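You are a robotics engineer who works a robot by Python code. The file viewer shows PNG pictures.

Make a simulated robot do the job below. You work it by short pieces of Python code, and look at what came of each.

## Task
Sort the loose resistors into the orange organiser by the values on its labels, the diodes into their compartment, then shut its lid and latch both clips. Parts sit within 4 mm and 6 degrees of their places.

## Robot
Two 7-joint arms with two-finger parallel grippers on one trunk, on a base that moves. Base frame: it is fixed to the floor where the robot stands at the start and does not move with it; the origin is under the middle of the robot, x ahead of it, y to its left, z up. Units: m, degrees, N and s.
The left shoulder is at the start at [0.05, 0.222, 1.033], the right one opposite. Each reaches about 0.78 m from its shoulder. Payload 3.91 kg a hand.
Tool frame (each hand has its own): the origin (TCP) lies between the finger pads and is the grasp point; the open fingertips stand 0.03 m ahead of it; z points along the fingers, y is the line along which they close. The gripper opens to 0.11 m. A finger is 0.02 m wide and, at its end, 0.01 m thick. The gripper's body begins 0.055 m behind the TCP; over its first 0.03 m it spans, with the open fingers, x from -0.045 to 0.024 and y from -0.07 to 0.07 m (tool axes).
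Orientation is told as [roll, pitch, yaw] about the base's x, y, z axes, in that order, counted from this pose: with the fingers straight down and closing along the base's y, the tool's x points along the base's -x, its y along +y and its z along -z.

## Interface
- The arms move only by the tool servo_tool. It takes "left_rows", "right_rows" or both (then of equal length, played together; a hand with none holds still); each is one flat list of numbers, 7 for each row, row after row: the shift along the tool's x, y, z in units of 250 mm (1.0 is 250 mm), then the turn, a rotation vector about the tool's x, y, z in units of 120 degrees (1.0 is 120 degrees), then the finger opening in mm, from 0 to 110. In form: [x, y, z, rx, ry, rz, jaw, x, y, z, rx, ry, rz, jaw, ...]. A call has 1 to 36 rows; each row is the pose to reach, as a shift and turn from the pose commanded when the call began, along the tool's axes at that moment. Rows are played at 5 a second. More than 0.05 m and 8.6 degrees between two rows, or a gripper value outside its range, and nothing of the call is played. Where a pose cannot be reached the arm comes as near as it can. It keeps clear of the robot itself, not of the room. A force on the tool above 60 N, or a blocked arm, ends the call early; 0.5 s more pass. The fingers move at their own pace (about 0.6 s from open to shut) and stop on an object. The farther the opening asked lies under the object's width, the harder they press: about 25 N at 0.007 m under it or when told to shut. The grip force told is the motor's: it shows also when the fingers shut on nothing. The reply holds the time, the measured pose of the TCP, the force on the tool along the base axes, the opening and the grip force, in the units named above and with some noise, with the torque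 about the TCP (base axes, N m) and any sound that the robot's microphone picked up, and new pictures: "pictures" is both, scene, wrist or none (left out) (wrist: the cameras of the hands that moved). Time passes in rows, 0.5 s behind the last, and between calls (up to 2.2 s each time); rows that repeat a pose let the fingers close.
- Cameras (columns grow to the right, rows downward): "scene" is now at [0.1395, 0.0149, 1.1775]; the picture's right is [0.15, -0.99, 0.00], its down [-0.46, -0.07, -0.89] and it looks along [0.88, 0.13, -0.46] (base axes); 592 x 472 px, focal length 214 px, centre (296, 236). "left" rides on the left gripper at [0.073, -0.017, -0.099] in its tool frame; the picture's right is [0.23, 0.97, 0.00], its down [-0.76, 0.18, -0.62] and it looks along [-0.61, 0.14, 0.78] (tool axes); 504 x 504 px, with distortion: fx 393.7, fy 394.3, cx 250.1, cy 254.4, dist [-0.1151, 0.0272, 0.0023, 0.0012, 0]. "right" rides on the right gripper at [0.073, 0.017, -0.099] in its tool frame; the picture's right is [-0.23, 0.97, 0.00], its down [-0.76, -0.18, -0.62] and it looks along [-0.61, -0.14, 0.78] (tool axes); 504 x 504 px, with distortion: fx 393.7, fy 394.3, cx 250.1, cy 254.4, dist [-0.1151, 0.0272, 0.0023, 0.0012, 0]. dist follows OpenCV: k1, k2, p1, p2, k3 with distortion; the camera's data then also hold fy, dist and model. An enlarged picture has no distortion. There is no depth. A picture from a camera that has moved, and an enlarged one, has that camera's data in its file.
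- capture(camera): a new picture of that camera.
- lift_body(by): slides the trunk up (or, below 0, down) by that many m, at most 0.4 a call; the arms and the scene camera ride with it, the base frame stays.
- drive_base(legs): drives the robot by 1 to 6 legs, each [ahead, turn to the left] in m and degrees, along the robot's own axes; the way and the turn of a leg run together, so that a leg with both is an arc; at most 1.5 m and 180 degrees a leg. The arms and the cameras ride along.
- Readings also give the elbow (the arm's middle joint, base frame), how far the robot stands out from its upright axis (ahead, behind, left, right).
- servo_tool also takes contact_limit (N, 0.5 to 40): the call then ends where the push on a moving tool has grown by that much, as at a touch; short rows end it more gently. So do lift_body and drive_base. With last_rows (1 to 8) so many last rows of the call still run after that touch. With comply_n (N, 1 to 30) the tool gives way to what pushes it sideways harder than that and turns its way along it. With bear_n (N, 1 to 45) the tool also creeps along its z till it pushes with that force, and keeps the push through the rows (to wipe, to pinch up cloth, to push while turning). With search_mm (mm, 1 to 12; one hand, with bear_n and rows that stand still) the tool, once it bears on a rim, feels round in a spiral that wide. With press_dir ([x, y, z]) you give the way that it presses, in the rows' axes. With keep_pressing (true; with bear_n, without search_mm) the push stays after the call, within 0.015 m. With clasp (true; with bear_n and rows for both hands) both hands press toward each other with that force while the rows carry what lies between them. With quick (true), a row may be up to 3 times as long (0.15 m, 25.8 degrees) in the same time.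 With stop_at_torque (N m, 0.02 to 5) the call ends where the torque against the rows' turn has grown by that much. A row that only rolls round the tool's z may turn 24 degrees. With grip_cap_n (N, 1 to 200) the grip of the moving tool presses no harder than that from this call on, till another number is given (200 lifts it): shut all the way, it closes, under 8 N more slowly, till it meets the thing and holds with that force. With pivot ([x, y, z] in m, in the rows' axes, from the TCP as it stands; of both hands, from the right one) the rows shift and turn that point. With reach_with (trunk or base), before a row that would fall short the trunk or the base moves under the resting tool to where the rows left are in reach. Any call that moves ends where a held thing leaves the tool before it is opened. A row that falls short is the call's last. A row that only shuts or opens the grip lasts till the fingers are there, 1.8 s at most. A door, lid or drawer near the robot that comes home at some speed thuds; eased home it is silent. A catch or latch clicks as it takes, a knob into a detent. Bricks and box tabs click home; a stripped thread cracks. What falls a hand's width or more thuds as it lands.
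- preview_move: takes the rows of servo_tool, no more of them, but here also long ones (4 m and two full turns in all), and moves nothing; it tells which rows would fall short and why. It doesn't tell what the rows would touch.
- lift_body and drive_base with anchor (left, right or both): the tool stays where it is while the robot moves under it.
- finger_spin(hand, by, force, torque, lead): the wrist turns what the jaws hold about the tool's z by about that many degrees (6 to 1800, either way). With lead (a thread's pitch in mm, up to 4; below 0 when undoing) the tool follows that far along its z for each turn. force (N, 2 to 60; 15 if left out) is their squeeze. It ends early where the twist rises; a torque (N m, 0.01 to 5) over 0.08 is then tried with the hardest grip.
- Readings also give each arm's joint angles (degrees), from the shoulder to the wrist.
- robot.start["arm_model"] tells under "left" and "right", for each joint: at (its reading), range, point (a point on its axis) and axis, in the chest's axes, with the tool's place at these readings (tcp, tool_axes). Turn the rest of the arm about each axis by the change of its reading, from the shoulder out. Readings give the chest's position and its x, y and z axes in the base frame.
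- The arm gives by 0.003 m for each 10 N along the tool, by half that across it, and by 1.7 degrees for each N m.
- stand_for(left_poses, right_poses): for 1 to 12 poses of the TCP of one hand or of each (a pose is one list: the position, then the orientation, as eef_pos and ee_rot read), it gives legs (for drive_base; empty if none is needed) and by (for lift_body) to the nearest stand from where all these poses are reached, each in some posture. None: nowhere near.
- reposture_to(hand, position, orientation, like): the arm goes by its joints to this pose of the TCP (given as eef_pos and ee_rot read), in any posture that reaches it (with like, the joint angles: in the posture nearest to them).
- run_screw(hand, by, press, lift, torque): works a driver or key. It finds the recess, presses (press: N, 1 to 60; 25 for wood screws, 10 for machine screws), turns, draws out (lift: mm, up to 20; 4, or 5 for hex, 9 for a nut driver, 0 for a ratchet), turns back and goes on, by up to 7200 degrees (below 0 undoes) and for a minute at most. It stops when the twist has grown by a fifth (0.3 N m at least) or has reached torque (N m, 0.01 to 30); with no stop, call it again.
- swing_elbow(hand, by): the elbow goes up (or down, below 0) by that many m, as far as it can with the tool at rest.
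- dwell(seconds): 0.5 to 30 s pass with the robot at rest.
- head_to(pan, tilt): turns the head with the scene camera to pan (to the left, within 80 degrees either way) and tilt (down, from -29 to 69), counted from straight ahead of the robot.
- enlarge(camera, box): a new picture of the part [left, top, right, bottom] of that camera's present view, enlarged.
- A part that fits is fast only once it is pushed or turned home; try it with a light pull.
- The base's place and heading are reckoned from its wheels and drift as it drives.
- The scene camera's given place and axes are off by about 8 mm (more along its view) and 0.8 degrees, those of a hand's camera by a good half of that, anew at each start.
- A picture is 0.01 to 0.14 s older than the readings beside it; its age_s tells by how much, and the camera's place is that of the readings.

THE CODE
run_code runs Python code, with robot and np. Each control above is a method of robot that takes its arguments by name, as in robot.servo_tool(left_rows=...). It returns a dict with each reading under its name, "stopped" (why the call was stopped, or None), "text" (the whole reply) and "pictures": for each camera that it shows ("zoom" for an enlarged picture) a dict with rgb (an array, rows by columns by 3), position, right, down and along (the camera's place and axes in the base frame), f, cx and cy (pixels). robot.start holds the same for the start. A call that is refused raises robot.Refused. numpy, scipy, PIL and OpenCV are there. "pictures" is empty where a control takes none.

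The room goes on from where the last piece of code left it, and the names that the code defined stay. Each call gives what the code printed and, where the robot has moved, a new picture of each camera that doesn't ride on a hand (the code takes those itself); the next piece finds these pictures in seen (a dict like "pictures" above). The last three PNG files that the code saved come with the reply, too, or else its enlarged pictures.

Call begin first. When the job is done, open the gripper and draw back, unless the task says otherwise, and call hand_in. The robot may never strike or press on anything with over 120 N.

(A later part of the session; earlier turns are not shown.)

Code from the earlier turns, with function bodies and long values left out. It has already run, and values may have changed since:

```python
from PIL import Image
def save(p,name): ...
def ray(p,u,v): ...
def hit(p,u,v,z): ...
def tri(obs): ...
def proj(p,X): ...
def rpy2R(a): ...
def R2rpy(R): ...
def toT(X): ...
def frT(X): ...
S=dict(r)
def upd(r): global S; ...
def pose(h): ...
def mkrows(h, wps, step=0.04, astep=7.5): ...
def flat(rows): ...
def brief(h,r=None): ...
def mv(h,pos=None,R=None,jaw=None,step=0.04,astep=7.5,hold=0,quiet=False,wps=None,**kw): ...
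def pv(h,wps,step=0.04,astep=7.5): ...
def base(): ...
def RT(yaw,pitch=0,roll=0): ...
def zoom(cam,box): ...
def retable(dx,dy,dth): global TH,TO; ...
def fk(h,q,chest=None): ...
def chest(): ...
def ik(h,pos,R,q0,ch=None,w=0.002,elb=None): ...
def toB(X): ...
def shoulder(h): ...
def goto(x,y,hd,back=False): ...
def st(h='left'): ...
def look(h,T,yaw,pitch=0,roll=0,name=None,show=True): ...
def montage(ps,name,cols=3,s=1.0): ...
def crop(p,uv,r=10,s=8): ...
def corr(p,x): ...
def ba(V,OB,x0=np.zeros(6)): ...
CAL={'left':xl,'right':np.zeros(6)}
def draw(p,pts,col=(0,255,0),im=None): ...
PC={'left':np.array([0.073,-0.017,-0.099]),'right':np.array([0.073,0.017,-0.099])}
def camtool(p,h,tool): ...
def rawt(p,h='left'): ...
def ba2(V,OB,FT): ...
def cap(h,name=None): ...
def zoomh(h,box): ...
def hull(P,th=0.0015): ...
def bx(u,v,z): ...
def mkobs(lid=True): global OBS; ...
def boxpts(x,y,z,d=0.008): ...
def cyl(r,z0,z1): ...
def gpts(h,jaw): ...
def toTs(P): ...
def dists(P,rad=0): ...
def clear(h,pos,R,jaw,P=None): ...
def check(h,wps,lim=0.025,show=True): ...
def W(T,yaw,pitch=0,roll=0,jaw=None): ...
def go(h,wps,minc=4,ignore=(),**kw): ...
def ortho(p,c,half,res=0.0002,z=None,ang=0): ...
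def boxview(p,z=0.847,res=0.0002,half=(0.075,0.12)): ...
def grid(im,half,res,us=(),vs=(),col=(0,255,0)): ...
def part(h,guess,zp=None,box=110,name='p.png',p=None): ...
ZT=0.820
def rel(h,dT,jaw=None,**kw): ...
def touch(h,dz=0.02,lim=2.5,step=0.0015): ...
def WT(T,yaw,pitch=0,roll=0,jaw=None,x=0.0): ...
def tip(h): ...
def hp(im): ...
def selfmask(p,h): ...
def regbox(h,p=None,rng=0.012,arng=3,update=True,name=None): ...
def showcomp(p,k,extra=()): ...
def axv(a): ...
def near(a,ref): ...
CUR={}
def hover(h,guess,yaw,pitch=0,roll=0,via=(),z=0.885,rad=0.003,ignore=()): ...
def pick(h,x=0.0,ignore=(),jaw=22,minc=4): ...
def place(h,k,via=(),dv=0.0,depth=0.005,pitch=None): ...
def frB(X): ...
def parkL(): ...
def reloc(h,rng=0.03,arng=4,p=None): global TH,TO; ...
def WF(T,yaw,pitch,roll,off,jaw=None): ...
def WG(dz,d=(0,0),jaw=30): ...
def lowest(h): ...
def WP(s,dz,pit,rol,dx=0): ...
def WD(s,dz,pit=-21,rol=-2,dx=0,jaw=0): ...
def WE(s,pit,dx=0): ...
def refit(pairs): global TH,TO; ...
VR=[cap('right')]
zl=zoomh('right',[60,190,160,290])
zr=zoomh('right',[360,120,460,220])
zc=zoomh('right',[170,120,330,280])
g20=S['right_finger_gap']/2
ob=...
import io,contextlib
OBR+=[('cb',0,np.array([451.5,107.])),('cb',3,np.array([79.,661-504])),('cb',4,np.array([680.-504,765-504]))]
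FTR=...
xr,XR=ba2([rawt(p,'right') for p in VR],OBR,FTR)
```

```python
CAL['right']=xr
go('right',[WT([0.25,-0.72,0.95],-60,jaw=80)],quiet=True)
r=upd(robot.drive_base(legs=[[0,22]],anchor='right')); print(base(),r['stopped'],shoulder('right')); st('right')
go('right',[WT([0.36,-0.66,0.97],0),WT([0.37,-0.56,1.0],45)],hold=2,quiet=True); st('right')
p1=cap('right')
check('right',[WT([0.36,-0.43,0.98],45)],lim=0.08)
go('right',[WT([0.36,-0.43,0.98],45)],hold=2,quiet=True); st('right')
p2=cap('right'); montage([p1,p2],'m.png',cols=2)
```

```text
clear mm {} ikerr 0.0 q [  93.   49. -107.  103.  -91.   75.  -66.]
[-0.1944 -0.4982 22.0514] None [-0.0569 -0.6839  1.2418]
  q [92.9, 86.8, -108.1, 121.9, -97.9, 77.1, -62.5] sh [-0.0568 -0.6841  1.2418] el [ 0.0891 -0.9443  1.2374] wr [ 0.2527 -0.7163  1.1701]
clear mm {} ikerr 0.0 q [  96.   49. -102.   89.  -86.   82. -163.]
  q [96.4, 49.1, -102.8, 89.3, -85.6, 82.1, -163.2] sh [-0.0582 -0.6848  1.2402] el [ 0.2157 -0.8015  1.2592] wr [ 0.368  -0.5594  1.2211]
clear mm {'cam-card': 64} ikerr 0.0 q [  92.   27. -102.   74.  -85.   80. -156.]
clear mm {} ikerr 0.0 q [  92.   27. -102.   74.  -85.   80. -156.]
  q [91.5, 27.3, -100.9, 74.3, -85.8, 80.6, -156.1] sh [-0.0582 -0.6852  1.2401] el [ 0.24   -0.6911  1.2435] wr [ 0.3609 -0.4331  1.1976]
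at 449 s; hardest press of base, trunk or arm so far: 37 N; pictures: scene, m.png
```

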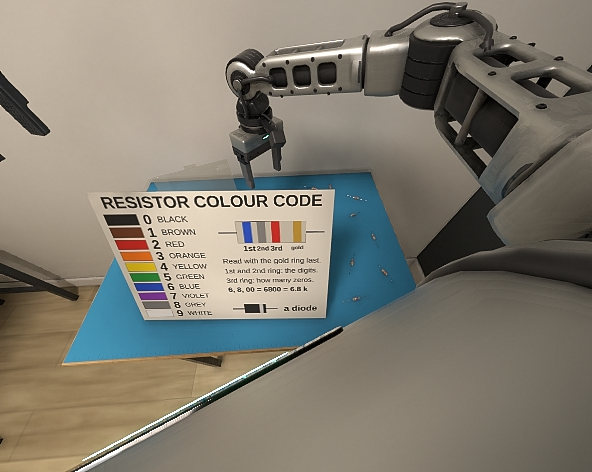

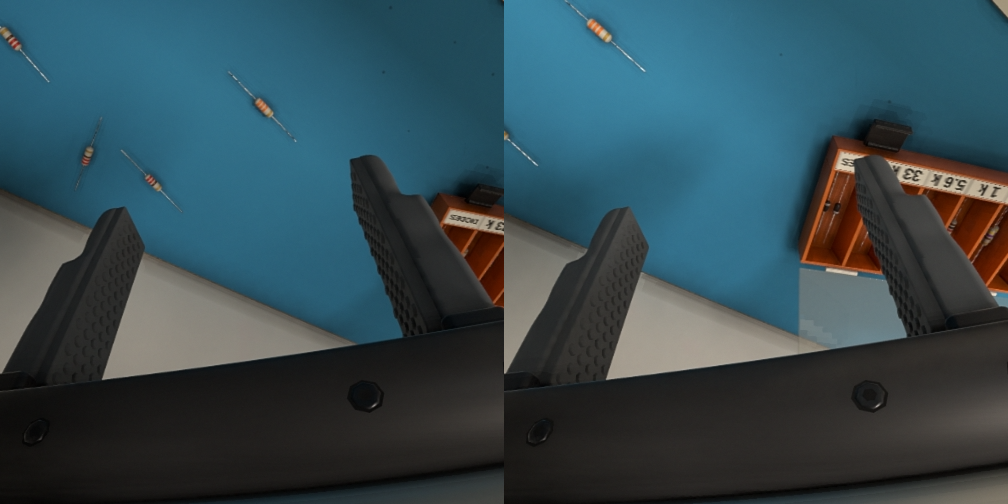

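```python
mv('right',jaw=10,hold=3,quiet=True)
p=reloc('right',rng=0.018,arng=3); print(base(),shoulder('right'))
PT={}
for n,(q,uv) in dict(d=(p1,(264,107)),c=(p1,(153,182)),b=(p1,(88,156)),a=(p1,(11,38))).items():
    PT[n]=part('right',toT(hit(q,*uv,.823))[:2],p=q,name='/tmp/x.png')
shR=shoulder('right'); shL=np.array([0.188,0.049,1.23])
for n,(T,a) in PT.items(): print(n,T,a,np.linalg.norm([*T,1.04]-shR))
for ey in (-0.41,-0.44,-0.49):
    print(ey,[(ex,round(float(np.linalg.norm([ex,ey,1.04]-shR)),3),round(float(np.linalg.norm([ex,ey,1.04]-shL)),3)) for ex in (0.28,0.31,0.34,0.37,0.40,0.43)])
for ex in (0.29,0.35,0.42): check('right',[WT([ex,-0.42,0.9],-90),WT([ex,-0.42,0.82],-90)],lim=0.06)
save(p,'m.png')
```

```text
box shift du,dv,da [-7.46  1.33  1.45] ncc 0.84
[-0.1931 -0.4827 20.6021] [-0.0618 -0.6725  1.2402]
part at [ 0.3779 -0.5328] ang 75.2 len 20.1 wid 7.8 score 22.3
part at [ 0.4807 -0.5813] ang 66.8 len 20.4 wid 8.4 score 20.9
part at [ 0.4853 -0.6396] ang 0.1 len 21.4 wid 7.2 score 7.0
part at [ 0.4234 -0.7186] ang 63.3 len 19.9 wid 8.6 score 15.0
d [ 0.3779 -0.5328] 75.15146741139125 0.5029425399763903
c [ 0.4807 -0.5813] 66.81413595729146 0.5854512516786019
b [ 0.4853 -0.6396] 0.06374888444815952 0.5834717904958502
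a [ 0.4234 -0.7186] 63.332567507132325 0.526927321476452
-0.41 [(0.28, 0.475, 0.505), (0.31, 0.497, 0.512), (0.34, 0.52, 0.52), (0.37, 0.544, 0.529), (0.4, 0.568, 0.54), (0.43, 0.592, 0.553)]
-0.44 [(0.28, 0.459, 0.533), (0.31, 0.482, 0.539), (0.34, 0.506, 0.546), (0.37, 0.53, 0.555), (0.4, 0.554, 0.566), (0.43, 0.58, 0.578)]
-0.49 [(0.28, 0.436, 0.579), (0.31, 0.46, 0.584), (0.34, 0.485, 0.591), (0.37, 0.51, 0.6), (0.4, 0.535, 0.61), (0.43, 0.561, 0.621)]
clear mm {'body-card': 13, 'fore-card': 13, 'cam-card': 27, 'wrist-card': 31, 'fing-card': 40, 'upper-card': 48, 'fing-clips': 53} ikerr 0.0 q [  77.   24. -109.   79.  -99.   64.  -10.]
clear mm {'fore-card': 24, 'upper-card': 33, 'fing-box': 42, 'cam-card': 53, 'fing-clips': 58, 'body-box': 59} ikerr 0.0 q [  76.   19. -107.   62.  -92.   64.  -24.]
clear mm {'upper-card': -17, 'fore-card': -2, 'cam-lid': 35, 'body-lid': 55, 'fing-box': 56} ikerr 0.0 q [  73.    6. -104.   26.  -84.   68.  -48.]
at 450 s; hardest press of base, trunk or arm so far: 37 N; pictures: scene, x.png, m.png
```

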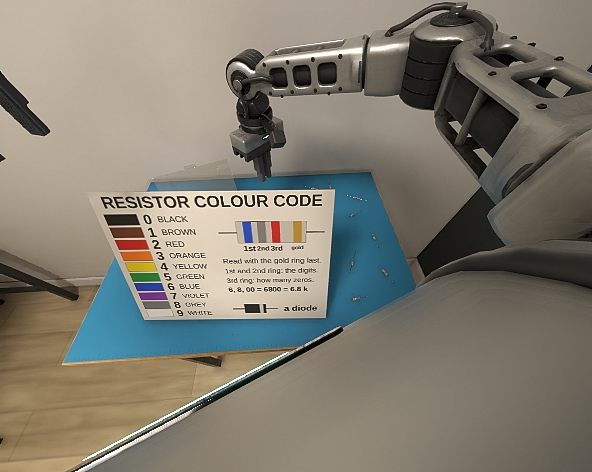

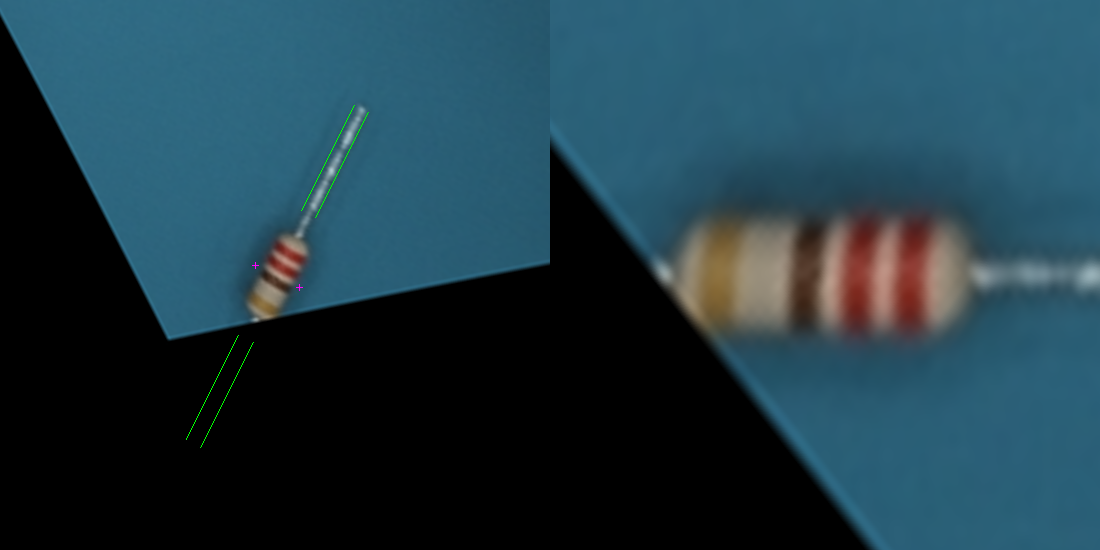

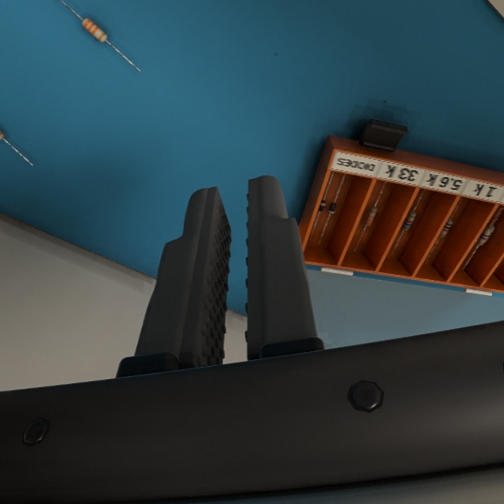

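```python
r=upd(robot.drive_base(legs=[[0.02,0]],anchor='right')); print(base(),r['stopped'],shoulder('right'))
p=reloc('right',rng=0.009,arng=2); print(base(),shoulder('right'))
r=upd(robot.swing_elbow(hand='right',by=0.06)); st('right')
SP=[(ex,-0.418) for ex in (0.287,0.313,0.339,0.365,0.391)]+[(ex,-0.475) for ex in (0.300,0.326,0.352,0.378,0.404)]
for s in (SP[0],SP[2],SP[4],SP[5],SP[9]): print(s,end=' '); check('right',[WT([*s,0.9],-90),WT([*s,0.82],-90)],lim=0.04)
```

```text
[-0.1645 -0.474  20.9021] None [-0.0425 -0.6641  1.2408]
box shift du,dv,da [-0.82  0.6   0.12] ncc 0.86
[-0.1641 -0.4731 20.7781] [-0.0424 -0.6635  1.2408]
  q [105.9, 25.2, -123.7, 81.1, -70.1, 66.8, -155.1] sh [-0.0415 -0.6647  1.2403] el [ 0.2495 -0.6735  1.3053] wr [ 0.3658 -0.4319  1.1983]
(0.287, -0.418) clear mm {'body-card': 10, 'cam-card': 25, 'wrist-card': 28, 'fore-card': 31, 'fing-card': 37} ikerr 0.0 q [  98.    9. -147.   86.  -69.   37.   -7.]
(0.339, -0.418) clear mm {'fing-box': 38} ikerr 0.0 q [  95.   10. -144.   73.  -62.   42.  -22.]
(0.391, -0.418) clear mm {'upper-card': 34} ikerr 0.0 q [  89.   10. -140.   56.  -57.   50.  -35.]
(0.3, -0.475) clear mm {'body-card': 26, 'cam-card': 34} ikerr 0.0 q [  99.   19. -147.   91.  -77.   37.   -8.]
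(0.404, -0.475) clear mm {} ikerr 0.0 q [  91.   18. -141.   61.  -59.   47.  -38.]
at 453 s; hardest press of base, trunk or arm so far: 37 N; pictures: scene
```

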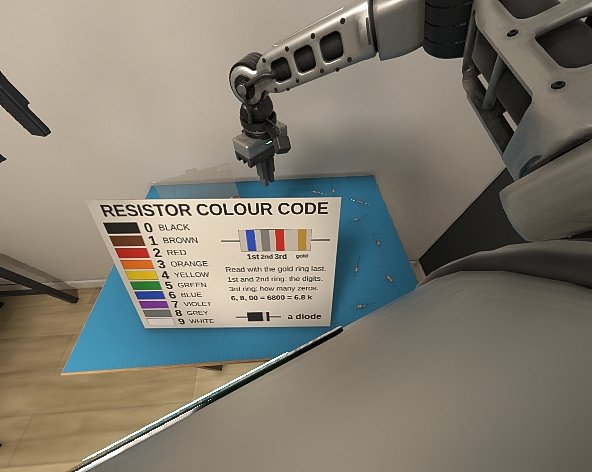

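```python
SP=[(ex,-0.418) for ex in (0.396,0.370,0.344,0.318,0.292)]+[(ex,-0.475) for ex in (0.409,0.383,0.357,0.331,0.305)]
STG=[]
def elbup(h,zmin):
    z=S[h+'_elbow'][2]
    if z<zmin-0.012: upd(robot.swing_elbow(hand=h,by=float(min(zmin-z,0.08))))
def stage(spot,via=(),name=None):
    h='right'; c=CUR[h]; pit=c['pitch']; x=c['x']
    go(h,list(via)+[WT([spot[0]+0.01,-0.54,0.885],-90,pit,x=x)],step=0.03,quiet=True)
    elbup(h,1.275)
    go(h,[WT([*spot,0.865],-90,pit,x=x),WT([*spot,ZT+0.012],-90,pit,x=x)],step=0.015,hold=1,quiet=True,minc=7); st(h)
    assert S[h+'_finger_gap']>0.003,'lost'
    p0=cap(h)
    w=WT([*spot,ZT-0.006],-90,pit,x=x); r=mv(h,w[0],w[1],step=0.0015,contact_limit=2.0,quiet=True); print('down',tip(h))
    assert abs(lowest(h)-ZT)<0.004
    g=S[h+'_finger_gap']*1000
    rel(h,[0,0,0.0002],jaw=g+6,hold=3,quiet=True)
    rel(h,[0,0,0.012],step=0.004,quiet=True)
    go(h,[WT([spot[0],spot[1]-0.01,0.885],-90,0,jaw=40)],hold=2,quiet=True)
    p=cap(h); montage([c['im'],p0,p],'m.png'); STG.append((name,spot))
T,a=hover('right',PT['d'][0],-105,via=[WT([0.38,-0.52,0.95],-30)])
pick('right')
stage(SP[0],name='d')
```

```text
clear mm {} ikerr 0.0 q [ 107.   30. -147.   85.  -64.   46.  -18.]
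part at [ 0.3796 -0.5326] ang 75.0 len 19.4 wid 6.6 score 29.9
  q [95.4, 39.3, -125.0, 84.0, -81.4, 59.3, -13.1] sh [-0.0417 -0.6646  1.2402] el [ 0.2459 -0.7433  1.2514] wr [ 0.3806 -0.5332  1.1066]
clear mm {} ikerr 0.0 q [  87.   35. -126.   76.  -83.   53.  -14.]
clear mm {} ikerr 0.0 q [  88.   36. -126.   78.  -83.   54.  -14.]
part at [ 0.3797 -0.5325] ang 75.1 len 19.8 wid 6.8 score 29.5
touch [ 0.3811 -0.5327  0.8203] True
gap 0.0052 10.6
clear mm {} ikerr 0.0 q [  91.   39. -119.   76.  -82.   62.  -34.]
clear mm {} ikerr 0.0 q [  87.   13. -132.   55.  -65.   54.  -33.]
  q [83.1, 15.3, -121.8, 54.9, -74.8, 58.9, -31.9] sh [-0.041  -0.6652  1.2404] el [ 0.2505 -0.6208  1.1949] wr [ 0.3984 -0.4194  1.0505]
right T [ 0.3959 -0.4189  0.8546] rot [-0.2, 0.1, -60.2] F [-0.7, -0.1, -0.5] gap 0.0052 gf 11.4 elb [ 0.2465 -0.6205  1.19  ] stop stopped in row 8 (right hand): the force on the tool changed by as much as was asked; the commanded pose now lies on the row's line, as far along as the tool got
down [ 0.3958 -0.4188  0.8246]
Traceback (most recent call last):
  File "code97", line 22, in <module>
    stage(SP[0],name='d')
    ~~~~~^^^^^^^^^^^^^^^^
  File "code97", line 14, in stage
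    assert abs(lowest(h)-ZT)<0.004
           ^^^^^^^^^^^^^^^^^^^^^^^
AssertionError
at 473 s; hardest press of base, trunk or arm so far: 37 N; pictures: scene, p.png, q.png
```

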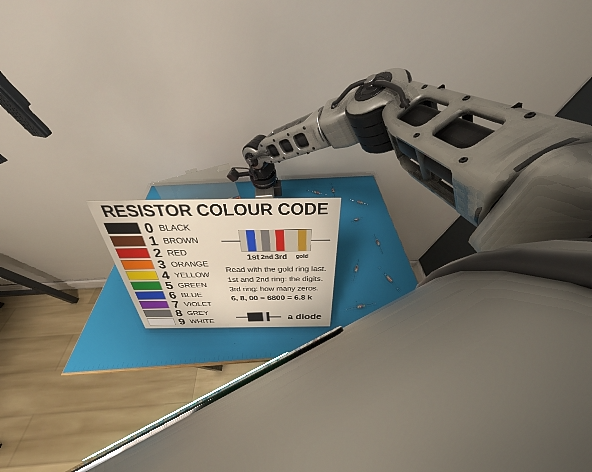

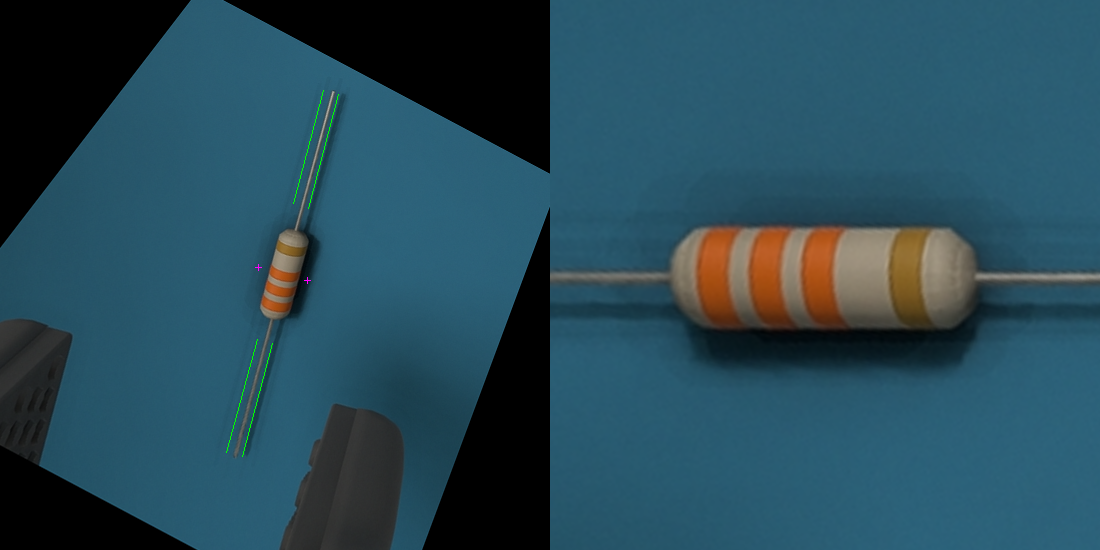

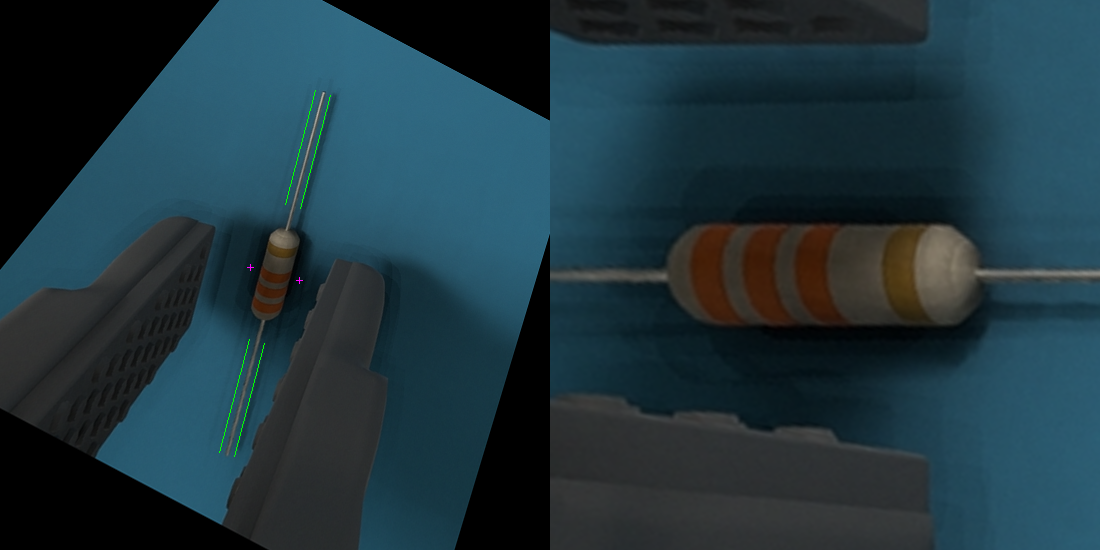

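```python
t,R,P=fk('right',S['right_joint angles'],chest()); print({k:round(v*1000) for k,v in clear('right',*pose('right'),6,P).items() if v<0.05})
p0=cap('right')
r=touch('right',0.009,lim=3); print(lowest('right'))
def setdown(h,spot,p0):
    assert abs(lowest(h)-ZT)<0.003
    g=S[h+'_finger_gap']*1000
    rel(h,[0,0,0.0002],jaw=g+6,hold=3,quiet=True)
    rel(h,[0,0,0.012],step=0.004,quiet=True)
    go(h,[WT([spot[0],spot[1]-0.01,0.885],-90,0,jaw=40)],hold=2,quiet=True)
    p=cap(h); montage([CUR[h]['im'],p0,p],'m.png')
setdown('right',SP[0],p0)
```

```text
{'fing-box': 47, 'upper-card': 32}
right T [ 0.3963 -0.4187  0.8546] rot [-0.2, 0.1, -60.2] F [-0.1, -0.5, 0.4] gap 0.0052 gf 10.6 elb [ 0.2465 -0.6205  1.19  ] stop stopped in row 4 (right hand): the force on the tool changed by as much as was asked; the commanded pose now lies on the row's line, as far along as the tool got
0.8245527556224819
Traceback (most recent call last):
  File "code98", line 11, in <module>
    setdown('right',SP[0],p0)
    ~~~~~~~^^^^^^^^^^^^^^^^^^
  File "code98", line 5, in setdown
    assert abs(lowest(h)-ZT)<0.003
           ^^^^^^^^^^^^^^^^^^^^^^^
AssertionError
at 474 s; hardest press of base, trunk or arm so far: 37 N; pictures: scene
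```

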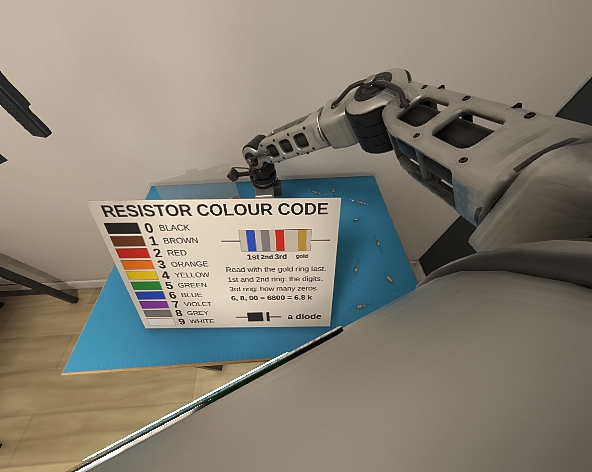

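```python
z=zoomh('right',[130,50,370,290]); t,R,P=fk('right',S['right_joint angles'],chest()); print('fk z',t[2],'cam-derived',(z['raw']['position']-R@PC['right'])[2],S['chest position'],S['chest axes'])
montage([CUR['right']['im'],p0,z],'m.png')
```

```text
fk z 0.8532261271042566 cam-derived 0.8547586699798222 [0.7913, -0.4035, 1.2404] [[0.6341, 0.7732, 0.0001], [-0.7732, 0.6341, 0.0], [-0.0001, -0.0001, 1.0]]
at 474 s; hardest press of base, trunk or arm so far: 37 N; pictures: m.png
```

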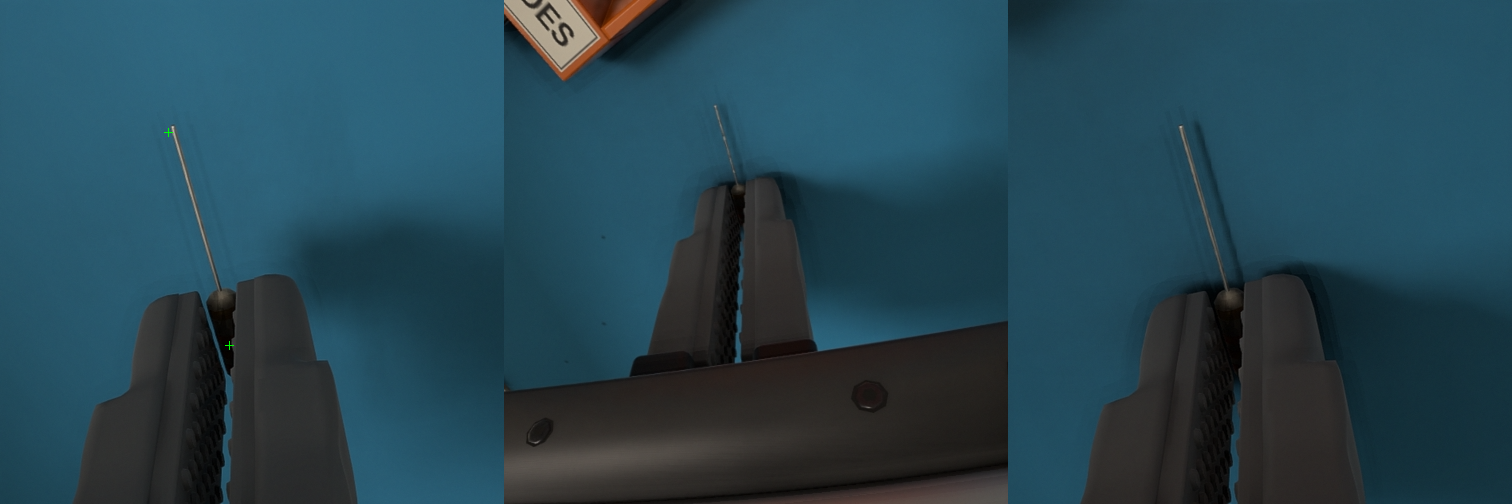

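```python
def setdown(h,spot,p0):
    assert abs(lowest(h)-ZT)<0.0065
    g=S[h+'_finger_gap']*1000
    rel(h,[0,0,0.0002],jaw=g+6,hold=3,quiet=True)
    rel(h,[0,0,0.012],step=0.004,quiet=True)
    go(h,[WT([spot[0],spot[1]-0.01,0.885],-90,0,jaw=40)],hold=2,quiet=True)
    p=cap(h); montage([CUR[h]['im'],p0,p],'m.png')
def stage(spot,via=(),name=None):
    h='right'; c=CUR[h]; pit=c['pitch']; x=c['x']
    go(h,list(via)+[WT([spot[0]+0.01,-0.54,0.885],-90,pit,x=x)],step=0.03,quiet=True)
    elbup(h,1.275)
    go(h,[WT([*spot,0.865],-90,pit,x=x),WT([*spot,ZT+0.013],-90,pit,x=x)],step=0.015,hold=1,quiet=True,minc=7); st(h)
    assert S[h+'_finger_gap']>0.003,'lost'
    p0=cap(h)
    w=WT([*spot,ZT-0.008],-90,pit,x=x); r=mv(h,w[0],w[1],step=0.0015,contact_limit=2.5,quiet=True); print('down',tip(h))
    setdown(h,spot,p0); STG.append((name,spot))
import inspect
def pick(h,x=0.0,ignore=(),jaw=22,minc=4):
    c=CUR[h]; c['x']=x; T,a=c['T'],c['a']; lift=0.01*abs(np.sin(np.radians(c['pitch'])))+0.02*abs(np.sin(np.radians(c['roll'])))
    cl,e=check(h,[WT([*T,ZT+lift],a,c['pitch'],c['roll'],jaw=jaw,x=x)],lim=0.015)
    assert e<0.004 and all(v>=minc or k in ignore for k,v in cl.items()),(cl,e)
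    go(h,[WT([*T,ZT+lift+0.013],a,c['pitch'],c['roll'],jaw=jaw,x=x)],step=0.012,hold=1,quiet=True,ignore=ignore,minc=minc)
    p1=zoomh(h,[130,50,370,290])
    T2,a2=part(h,T,zp=ZT+c['rad'],p=p1,name='/tmp/q.jpg'); a2=near(a2,a)
    assert np.linalg.norm(T2-T)<0.005 and abs(a2-a)<5,'part moved'
    w=WT([*T2,ZT+lift+0.007],a2,c['pitch'],c['roll'],x=x); w2=WT([*T2,ZT+lift-0.008],a2,c['pitch'],c['roll'],x=x)
    rows=mkrows(h,[w,w2],0.0015); r=upd(robot.servo_tool(**{h+'_rows':flat(rows)},contact_limit=2.5)); print('touch',tip(h),r['stopped'] is not None)
    assert r['stopped'] and abs(tip(h)[2]-ZT-lift)<0.0052,'odd touch'
    rel(h,[0,0,0.0003],jaw=0,hold=4,grip_cap_n=10,quiet=True)
    rel(h,[0,0,0.035],step=0.009,quiet=True)
    p2=zoomh(h,[130,50,370,290]); t,R=p2['tool']
    cen=t+R@np.array([x,0,0.03-c['rad']+lift]); d=frT([*axv(a2),0])-frT([0,0,0])
    c['im']=draw(p2,[cen-0.038*d,cen]); c['a']=a2
    print('gap',S[h+'_finger_gap'],S[h+'_gripper_force']); assert S[h+'_finger_gap']>0.003,'missed'
setdown('right',SP[0],p0); STG.append(('d',SP[0]))
T,a=hover('right',PT['b'][0],0,via=[WT([0.41,-0.56,0.89],-60)])
for yaw in (-113,55,60): check('right',[WT([*PT['c'][0],0.9],yaw),WT([*PT['c'][0],0.82],yaw)])
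```

```text
clear mm {} ikerr 0.0 q [  91.   20. -121.   65.  -75.   62.  -28.]
clear mm {} ikerr 0.0 q [  86.   41. -116.   52.  -74.   66. -151.]
part at [ 0.4853 -0.6405] ang -0.3 len 19.8 wid 6.4 score 30.0
  q [85.0, 41.0, -114.0, 51.4, -75.2, 66.3, -151.4] sh [-0.042  -0.6641  1.2437] el [ 0.2422 -0.7501  1.215 ] wr [ 0.4844 -0.6382  1.1049]
clear mm {'cam-wall': 3, 'body-wall': 19} ikerr 0.0 q [  78.   27. -119.   38.  -68.   60.  -39.]
clear mm {'body-wall': 21} ikerr 0.0918 q [  85.   35. -126.   65.  -90.   49. -172.]
clear mm {'body-wall': 20} ikerr 0.104 q [  88.   34. -133.   68.  -90.   44. -172.]
at 481 s; hardest press of base, trunk or arm so far: 37 N; pictures: scene, m.png, p.png
```

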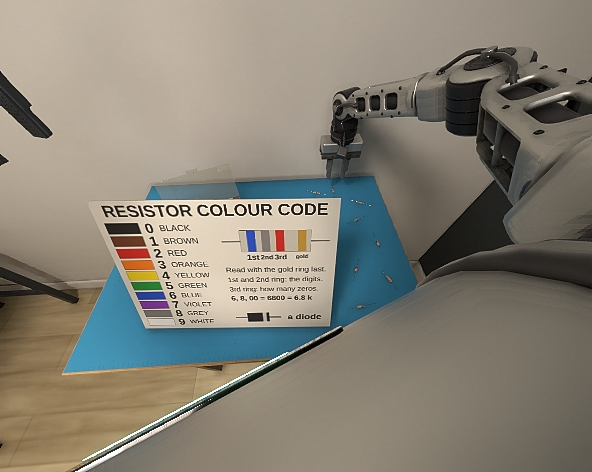

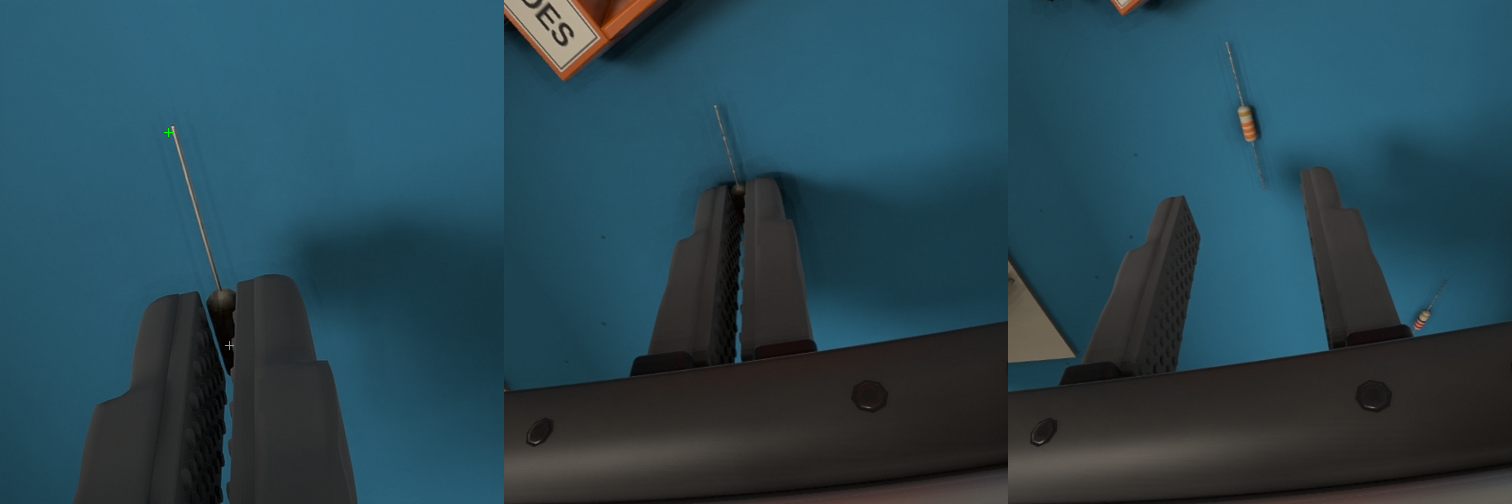

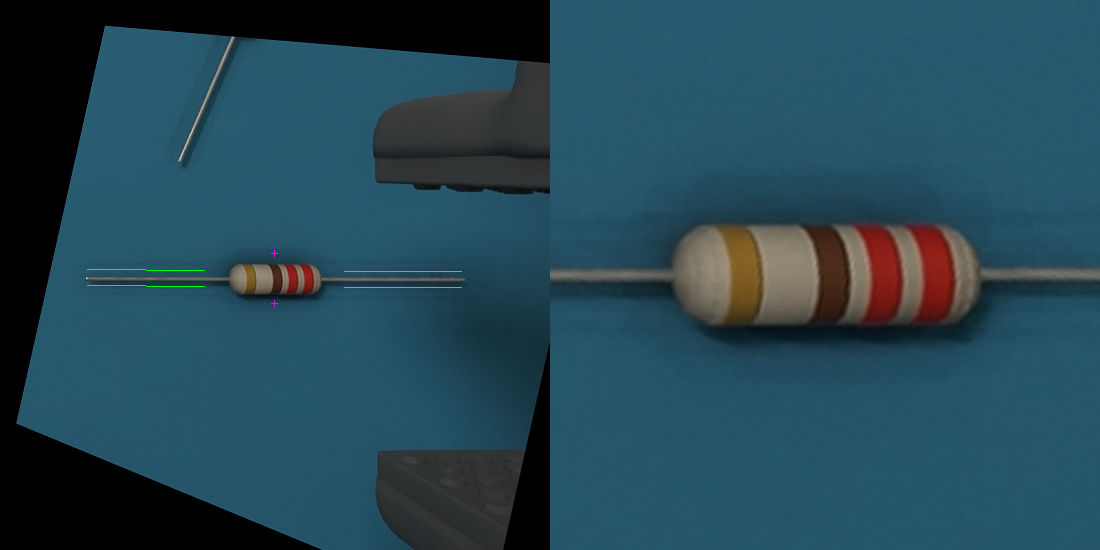

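```python
pick('right',jaw=20)
stage(SP[1],via=[WT([0.43,-0.62,0.885],-40)],name='b')
T,a=hover('right',PT['c'][0],-113,8,via=[WT([0.43,-0.55,0.89],-105,4)])
```

```text
clear mm {} ikerr 0.0 q [  75.   35. -113.   39.  -73.   62. -157.]
clear mm {} ikerr 0.0 q [  77.   36. -113.   42.  -73.   62. -155.]
part at [ 0.4853 -0.6405] ang 0.1 len 20.2 wid 6.2 score 29.8
touch [ 0.4833 -0.6397  0.822 ] True
gap 0.0053 10.9
clear mm {} ikerr 0.0 q [  92.   42. -120.   84.  -85.   61.  -28.]
clear mm {} ikerr 0.0 q [  88.   15. -130.   65.  -72.   53.  -25.]
  q [84.9, 17.4, -123.2, 64.4, -78.4, 56.7, -24.1] sh [-0.042  -0.6639  1.2437] el [ 0.2522 -0.6302  1.2071] wr [ 0.3696 -0.4166  1.0525]
right T [ 0.3714 -0.4193  0.8526] rot [0.1, 0.0, -60.2] F [-0.6, 0.0, -0.1] gap 0.0053 gf 10.9 elb [ 0.2484 -0.6285  1.1983] stop stopped in row 10 (right hand): the force on the tool changed by as much as was asked; the commanded pose now lies on the row's line, as far along as the tool got
down [ 0.3714 -0.4193  0.8226]
clear mm {} ikerr 0.0 q [  92.   22. -122.   73.  -78.   61.  -22.]
clear mm {'cam-wall': 10, 'body-wall': 25} ikerr 0.0 q [  88.   40. -119.   58.  -69.   57.  -34.]
part at [ 0.4829 -0.5824] ang 66.6 len 19.3 wid 6.6 score 30.0
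  q [87.8, 40.1, -118.5, 57.9, -69.6, 57.6, -33.7] sh [-0.042  -0.6639  1.2437] el [ 0.2443 -0.7458  1.225 ] wr [ 0.4682 -0.6099  1.1036]
at 505 s; hardest press of base, trunk or arm so far: 37 N; pictures: scene, m.png, p.png
```

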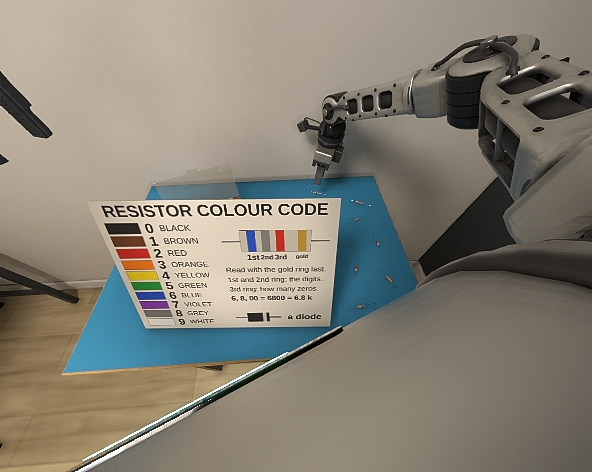

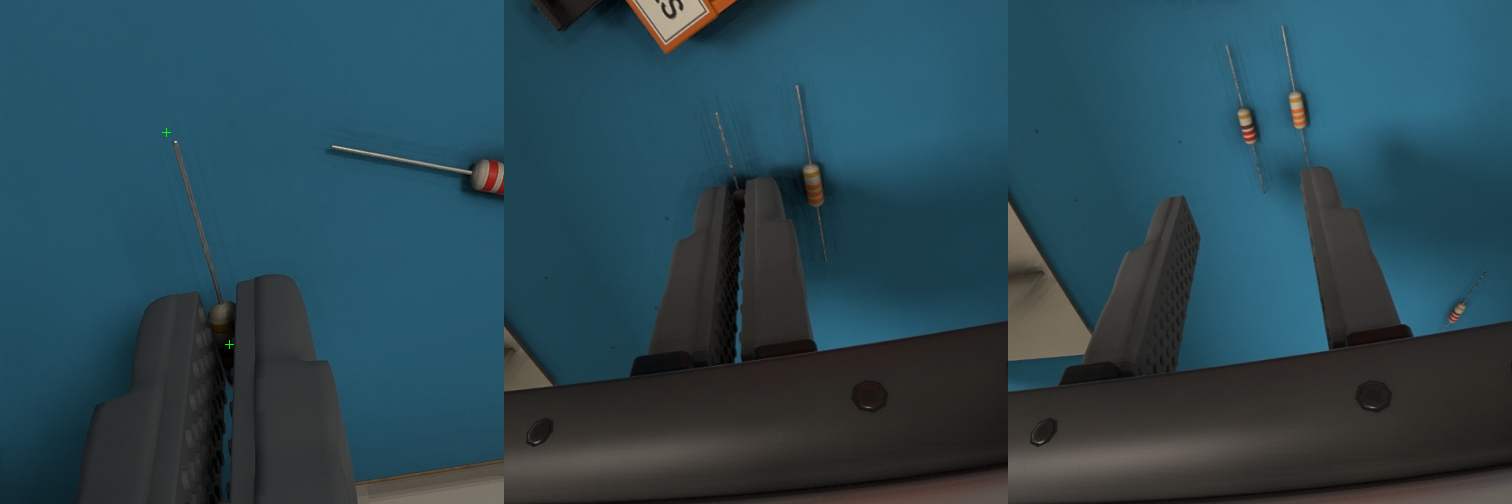

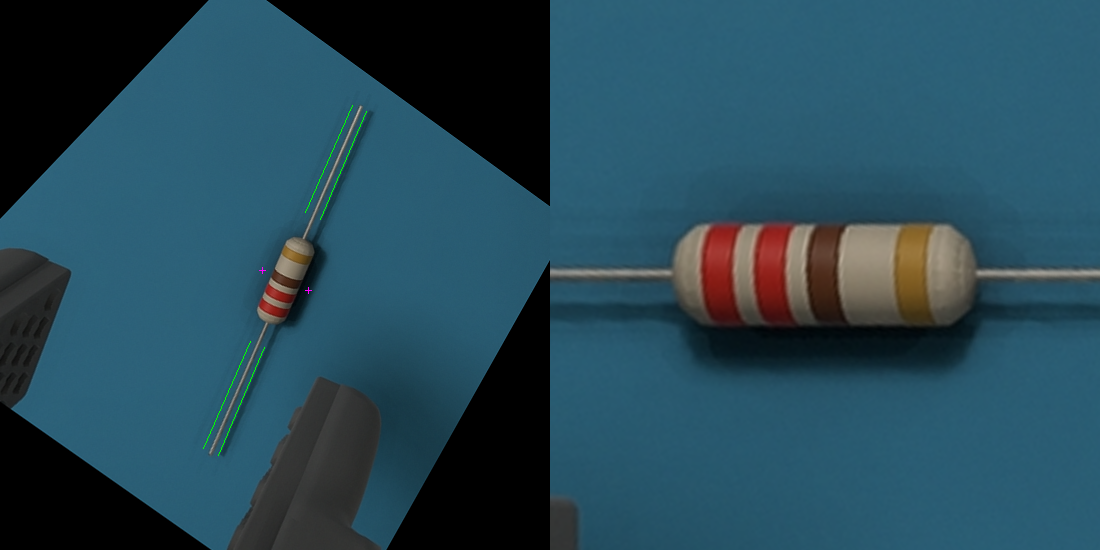

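```python
def keep(n):
    import shutil; shutil.copy('m.png',f'/tmp/{n}_m.dat'); shutil.copy('p.png',f'/tmp/{n}_p.dat')
    return np.hstack([np.array(Image.open('p.png'))[23:527,550:],np.array(Image.open('m.png'))[:,504:]])
K=[]
pick('right',x=-0.002); stage(SP[2],name='c'); K.append(keep('c'))
T,a=hover('right',PT['a'][0],-117,via=[WT([0.38,-0.58,0.89],-100)])
pick('right'); stage(SP[3],via=[WT([0.39,-0.66,0.885],-105)],name='a'); K.append(keep('a'))
T,a=hover('right',[0.349,-0.692],-75,via=[WT([0.34,-0.58,0.89],-90)])
pick('right'); stage(SP[4],via=[WT([0.34,-0.64,0.885],-90)],name='h'); K.append(keep('h'))
import os; os.remove('p.png')
Image.fromarray(np.vstack(K)).save('m.png')
```

```text
clear mm {'cam-wall': 7} ikerr 0.0 q [  78.   34. -116.   46.  -67.   53.  -40.]
clear mm {'cam-wall': 7, 'body-wall': 22} ikerr 0.0 q [  80.   35. -117.   48.  -67.   54.  -38.]
part at [ 0.4824 -0.5811] ang 66.6 len 19.7 wid 6.7 score 28.9
touch [ 0.4839 -0.5791  0.8221] True
gap 0.0049 10.6
clear mm {} ikerr 0.0 q [  94.   48. -123.   93.  -85.   53.  -27.]
clear mm {} ikerr 0.0 q [  89.   22. -130.   77.  -76.   44.  -20.]
  q [85.6, 24.8, -122.3, 76.6, -82.6, 48.5, -19.8] sh [-0.0425 -0.6642  1.2435] el [ 0.2541 -0.6685  1.2115] wr [ 0.3451 -0.4465  1.0513]
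right T [ 0.3446 -0.4198  0.8535] rot [0.1, 7.8, -60.3] F [0.0, 0.0, -0.3] gap 0.0049 gf 10.9 elb [ 0.2511 -0.6664  1.205 ] stop stopped in row 10 (right hand): the force on the tool changed by as much as was asked; the commanded pose now lies on the row's line, as far along as the tool got
down [ 0.3447 -0.4157  0.8238]
clear mm {} ikerr 0.0 q [  93.   24. -123.   80.  -81.   60.  -16.]
clear mm {} ikerr 0.0 q [  96.   59. -128.   75.  -77.   59.  -31.]
part at [ 0.424  -0.7188] ang 63.0 len 19.5 wid 6.5 score 30.0
  q [92.3, 60.1, -121.8, 74.6, -79.8, 61.8, -31.0] sh [-0.0425 -0.664   1.2435] el [ 0.199  -0.8391  1.2395] wr [ 0.4247 -0.7186  1.1061]
clear mm {} ikerr 0.0 q [  82.   55. -122.   66.  -77.   53.  -33.]
clear mm {} ikerr 0.0 q [  84.   56. -122.   68.  -78.   55.  -33.]
part at [ 0.4247 -0.7181] ang 63.0 len 19.8 wid 6.4 score 28.8
touch [ 0.425  -0.7189  0.8206] True
gap 0.0053 10.7
clear mm {} ikerr 0.0 q [  95.   45. -124.   99.  -91.   60.  -17.]
clear mm {} ikerr 0.0 q [  90.   20. -127.   81.  -83.   54.  -11.]
  q [84.5, 22.3, -119.0, 79.7, -89.7, 58.7, -10.7] sh [-0.0423 -0.6641  1.24  ] el [ 0.2536 -0.655   1.2033] wr [ 0.3181 -0.4172  1.053 ]
right T [ 0.3194 -0.418   0.8502] rot [0.0, -0.3, -60.1] F [0.2, 0.2, 0.7] gap 0.0053 gf 10.9 elb [ 0.252  -0.6499  1.192 ] stop stopped in row 11 (right hand): the force on the tool changed by as much as was asked; the commanded pose now lies on the row's line, as far along as the tool got
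down [ 0.3194 -0.4181  0.8202]
clear mm {} ikerr 0.0 q [  91.   27. -117.   87.  -88.   63.  -10.]
clear mm {} ikerr 0.0 q [  97.   68. -125.   98.  -91.   61.  -55.]
part at [ 0.3519 -0.6889] ang -66.8 len 19.2 wid 6.5 score 29.6
  q [96.1, 69.0, -122.8, 98.6, -91.7, 62.9, -54.8] sh [-0.0421 -0.6633  1.236 ] el [ 0.1694 -0.8737  1.2382] wr [ 0.3483 -0.6896  1.1063]
clear mm {} ikerr 0.0 q [  87.   63. -125.   90.  -92.   52.  -63.]
clear mm {} ikerr 0.0 q [  89.   64. -124.   92.  -92.   54.  -63.]
part at [ 0.3527 -0.6913] ang -67.0 len 19.8 wid 6.3 score 27.6
touch [ 0.351  -0.691   0.8198] True
gap 0.0055 10.5
clear mm {} ikerr 0.0 q [  92.   49. -118.  105.  -96.   64.  -12.]
clear mm {'body-card': 16} ikerr 0.0 q [  88.   21. -126.   86.  -89.   53.   -4.]
  q [85.4, 22.9, -119.6, 86.1, -92.6, 58.7, -4.2] sh [-0.0428 -0.6638  1.2399] el [ 0.2537 -0.6578  1.2075] wr [ 0.2911 -0.415   1.056 ]
right T [ 0.2934 -0.4175  0.8497] rot [0.1, -0.3, -60.2] F [-0.1, 0.9, 0.5] gap 0.0055 gf 10.9 elb [ 0.2525 -0.6546  1.1986] stop stopped in row 13 (right hand): the force on the tool changed by as much as was asked; the commanded pose now lies on the row's line, as far along as the tool got
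down [ 0.2934 -0.4177  0.8197]
clear mm {'body-card': 20} ikerr 0.0 q [  91.   28. -118.   93.  -90.   63.   -4.]
at 569 s; hardest press of base, trunk or arm so far: 37 N; pictures: scene, m.png
```

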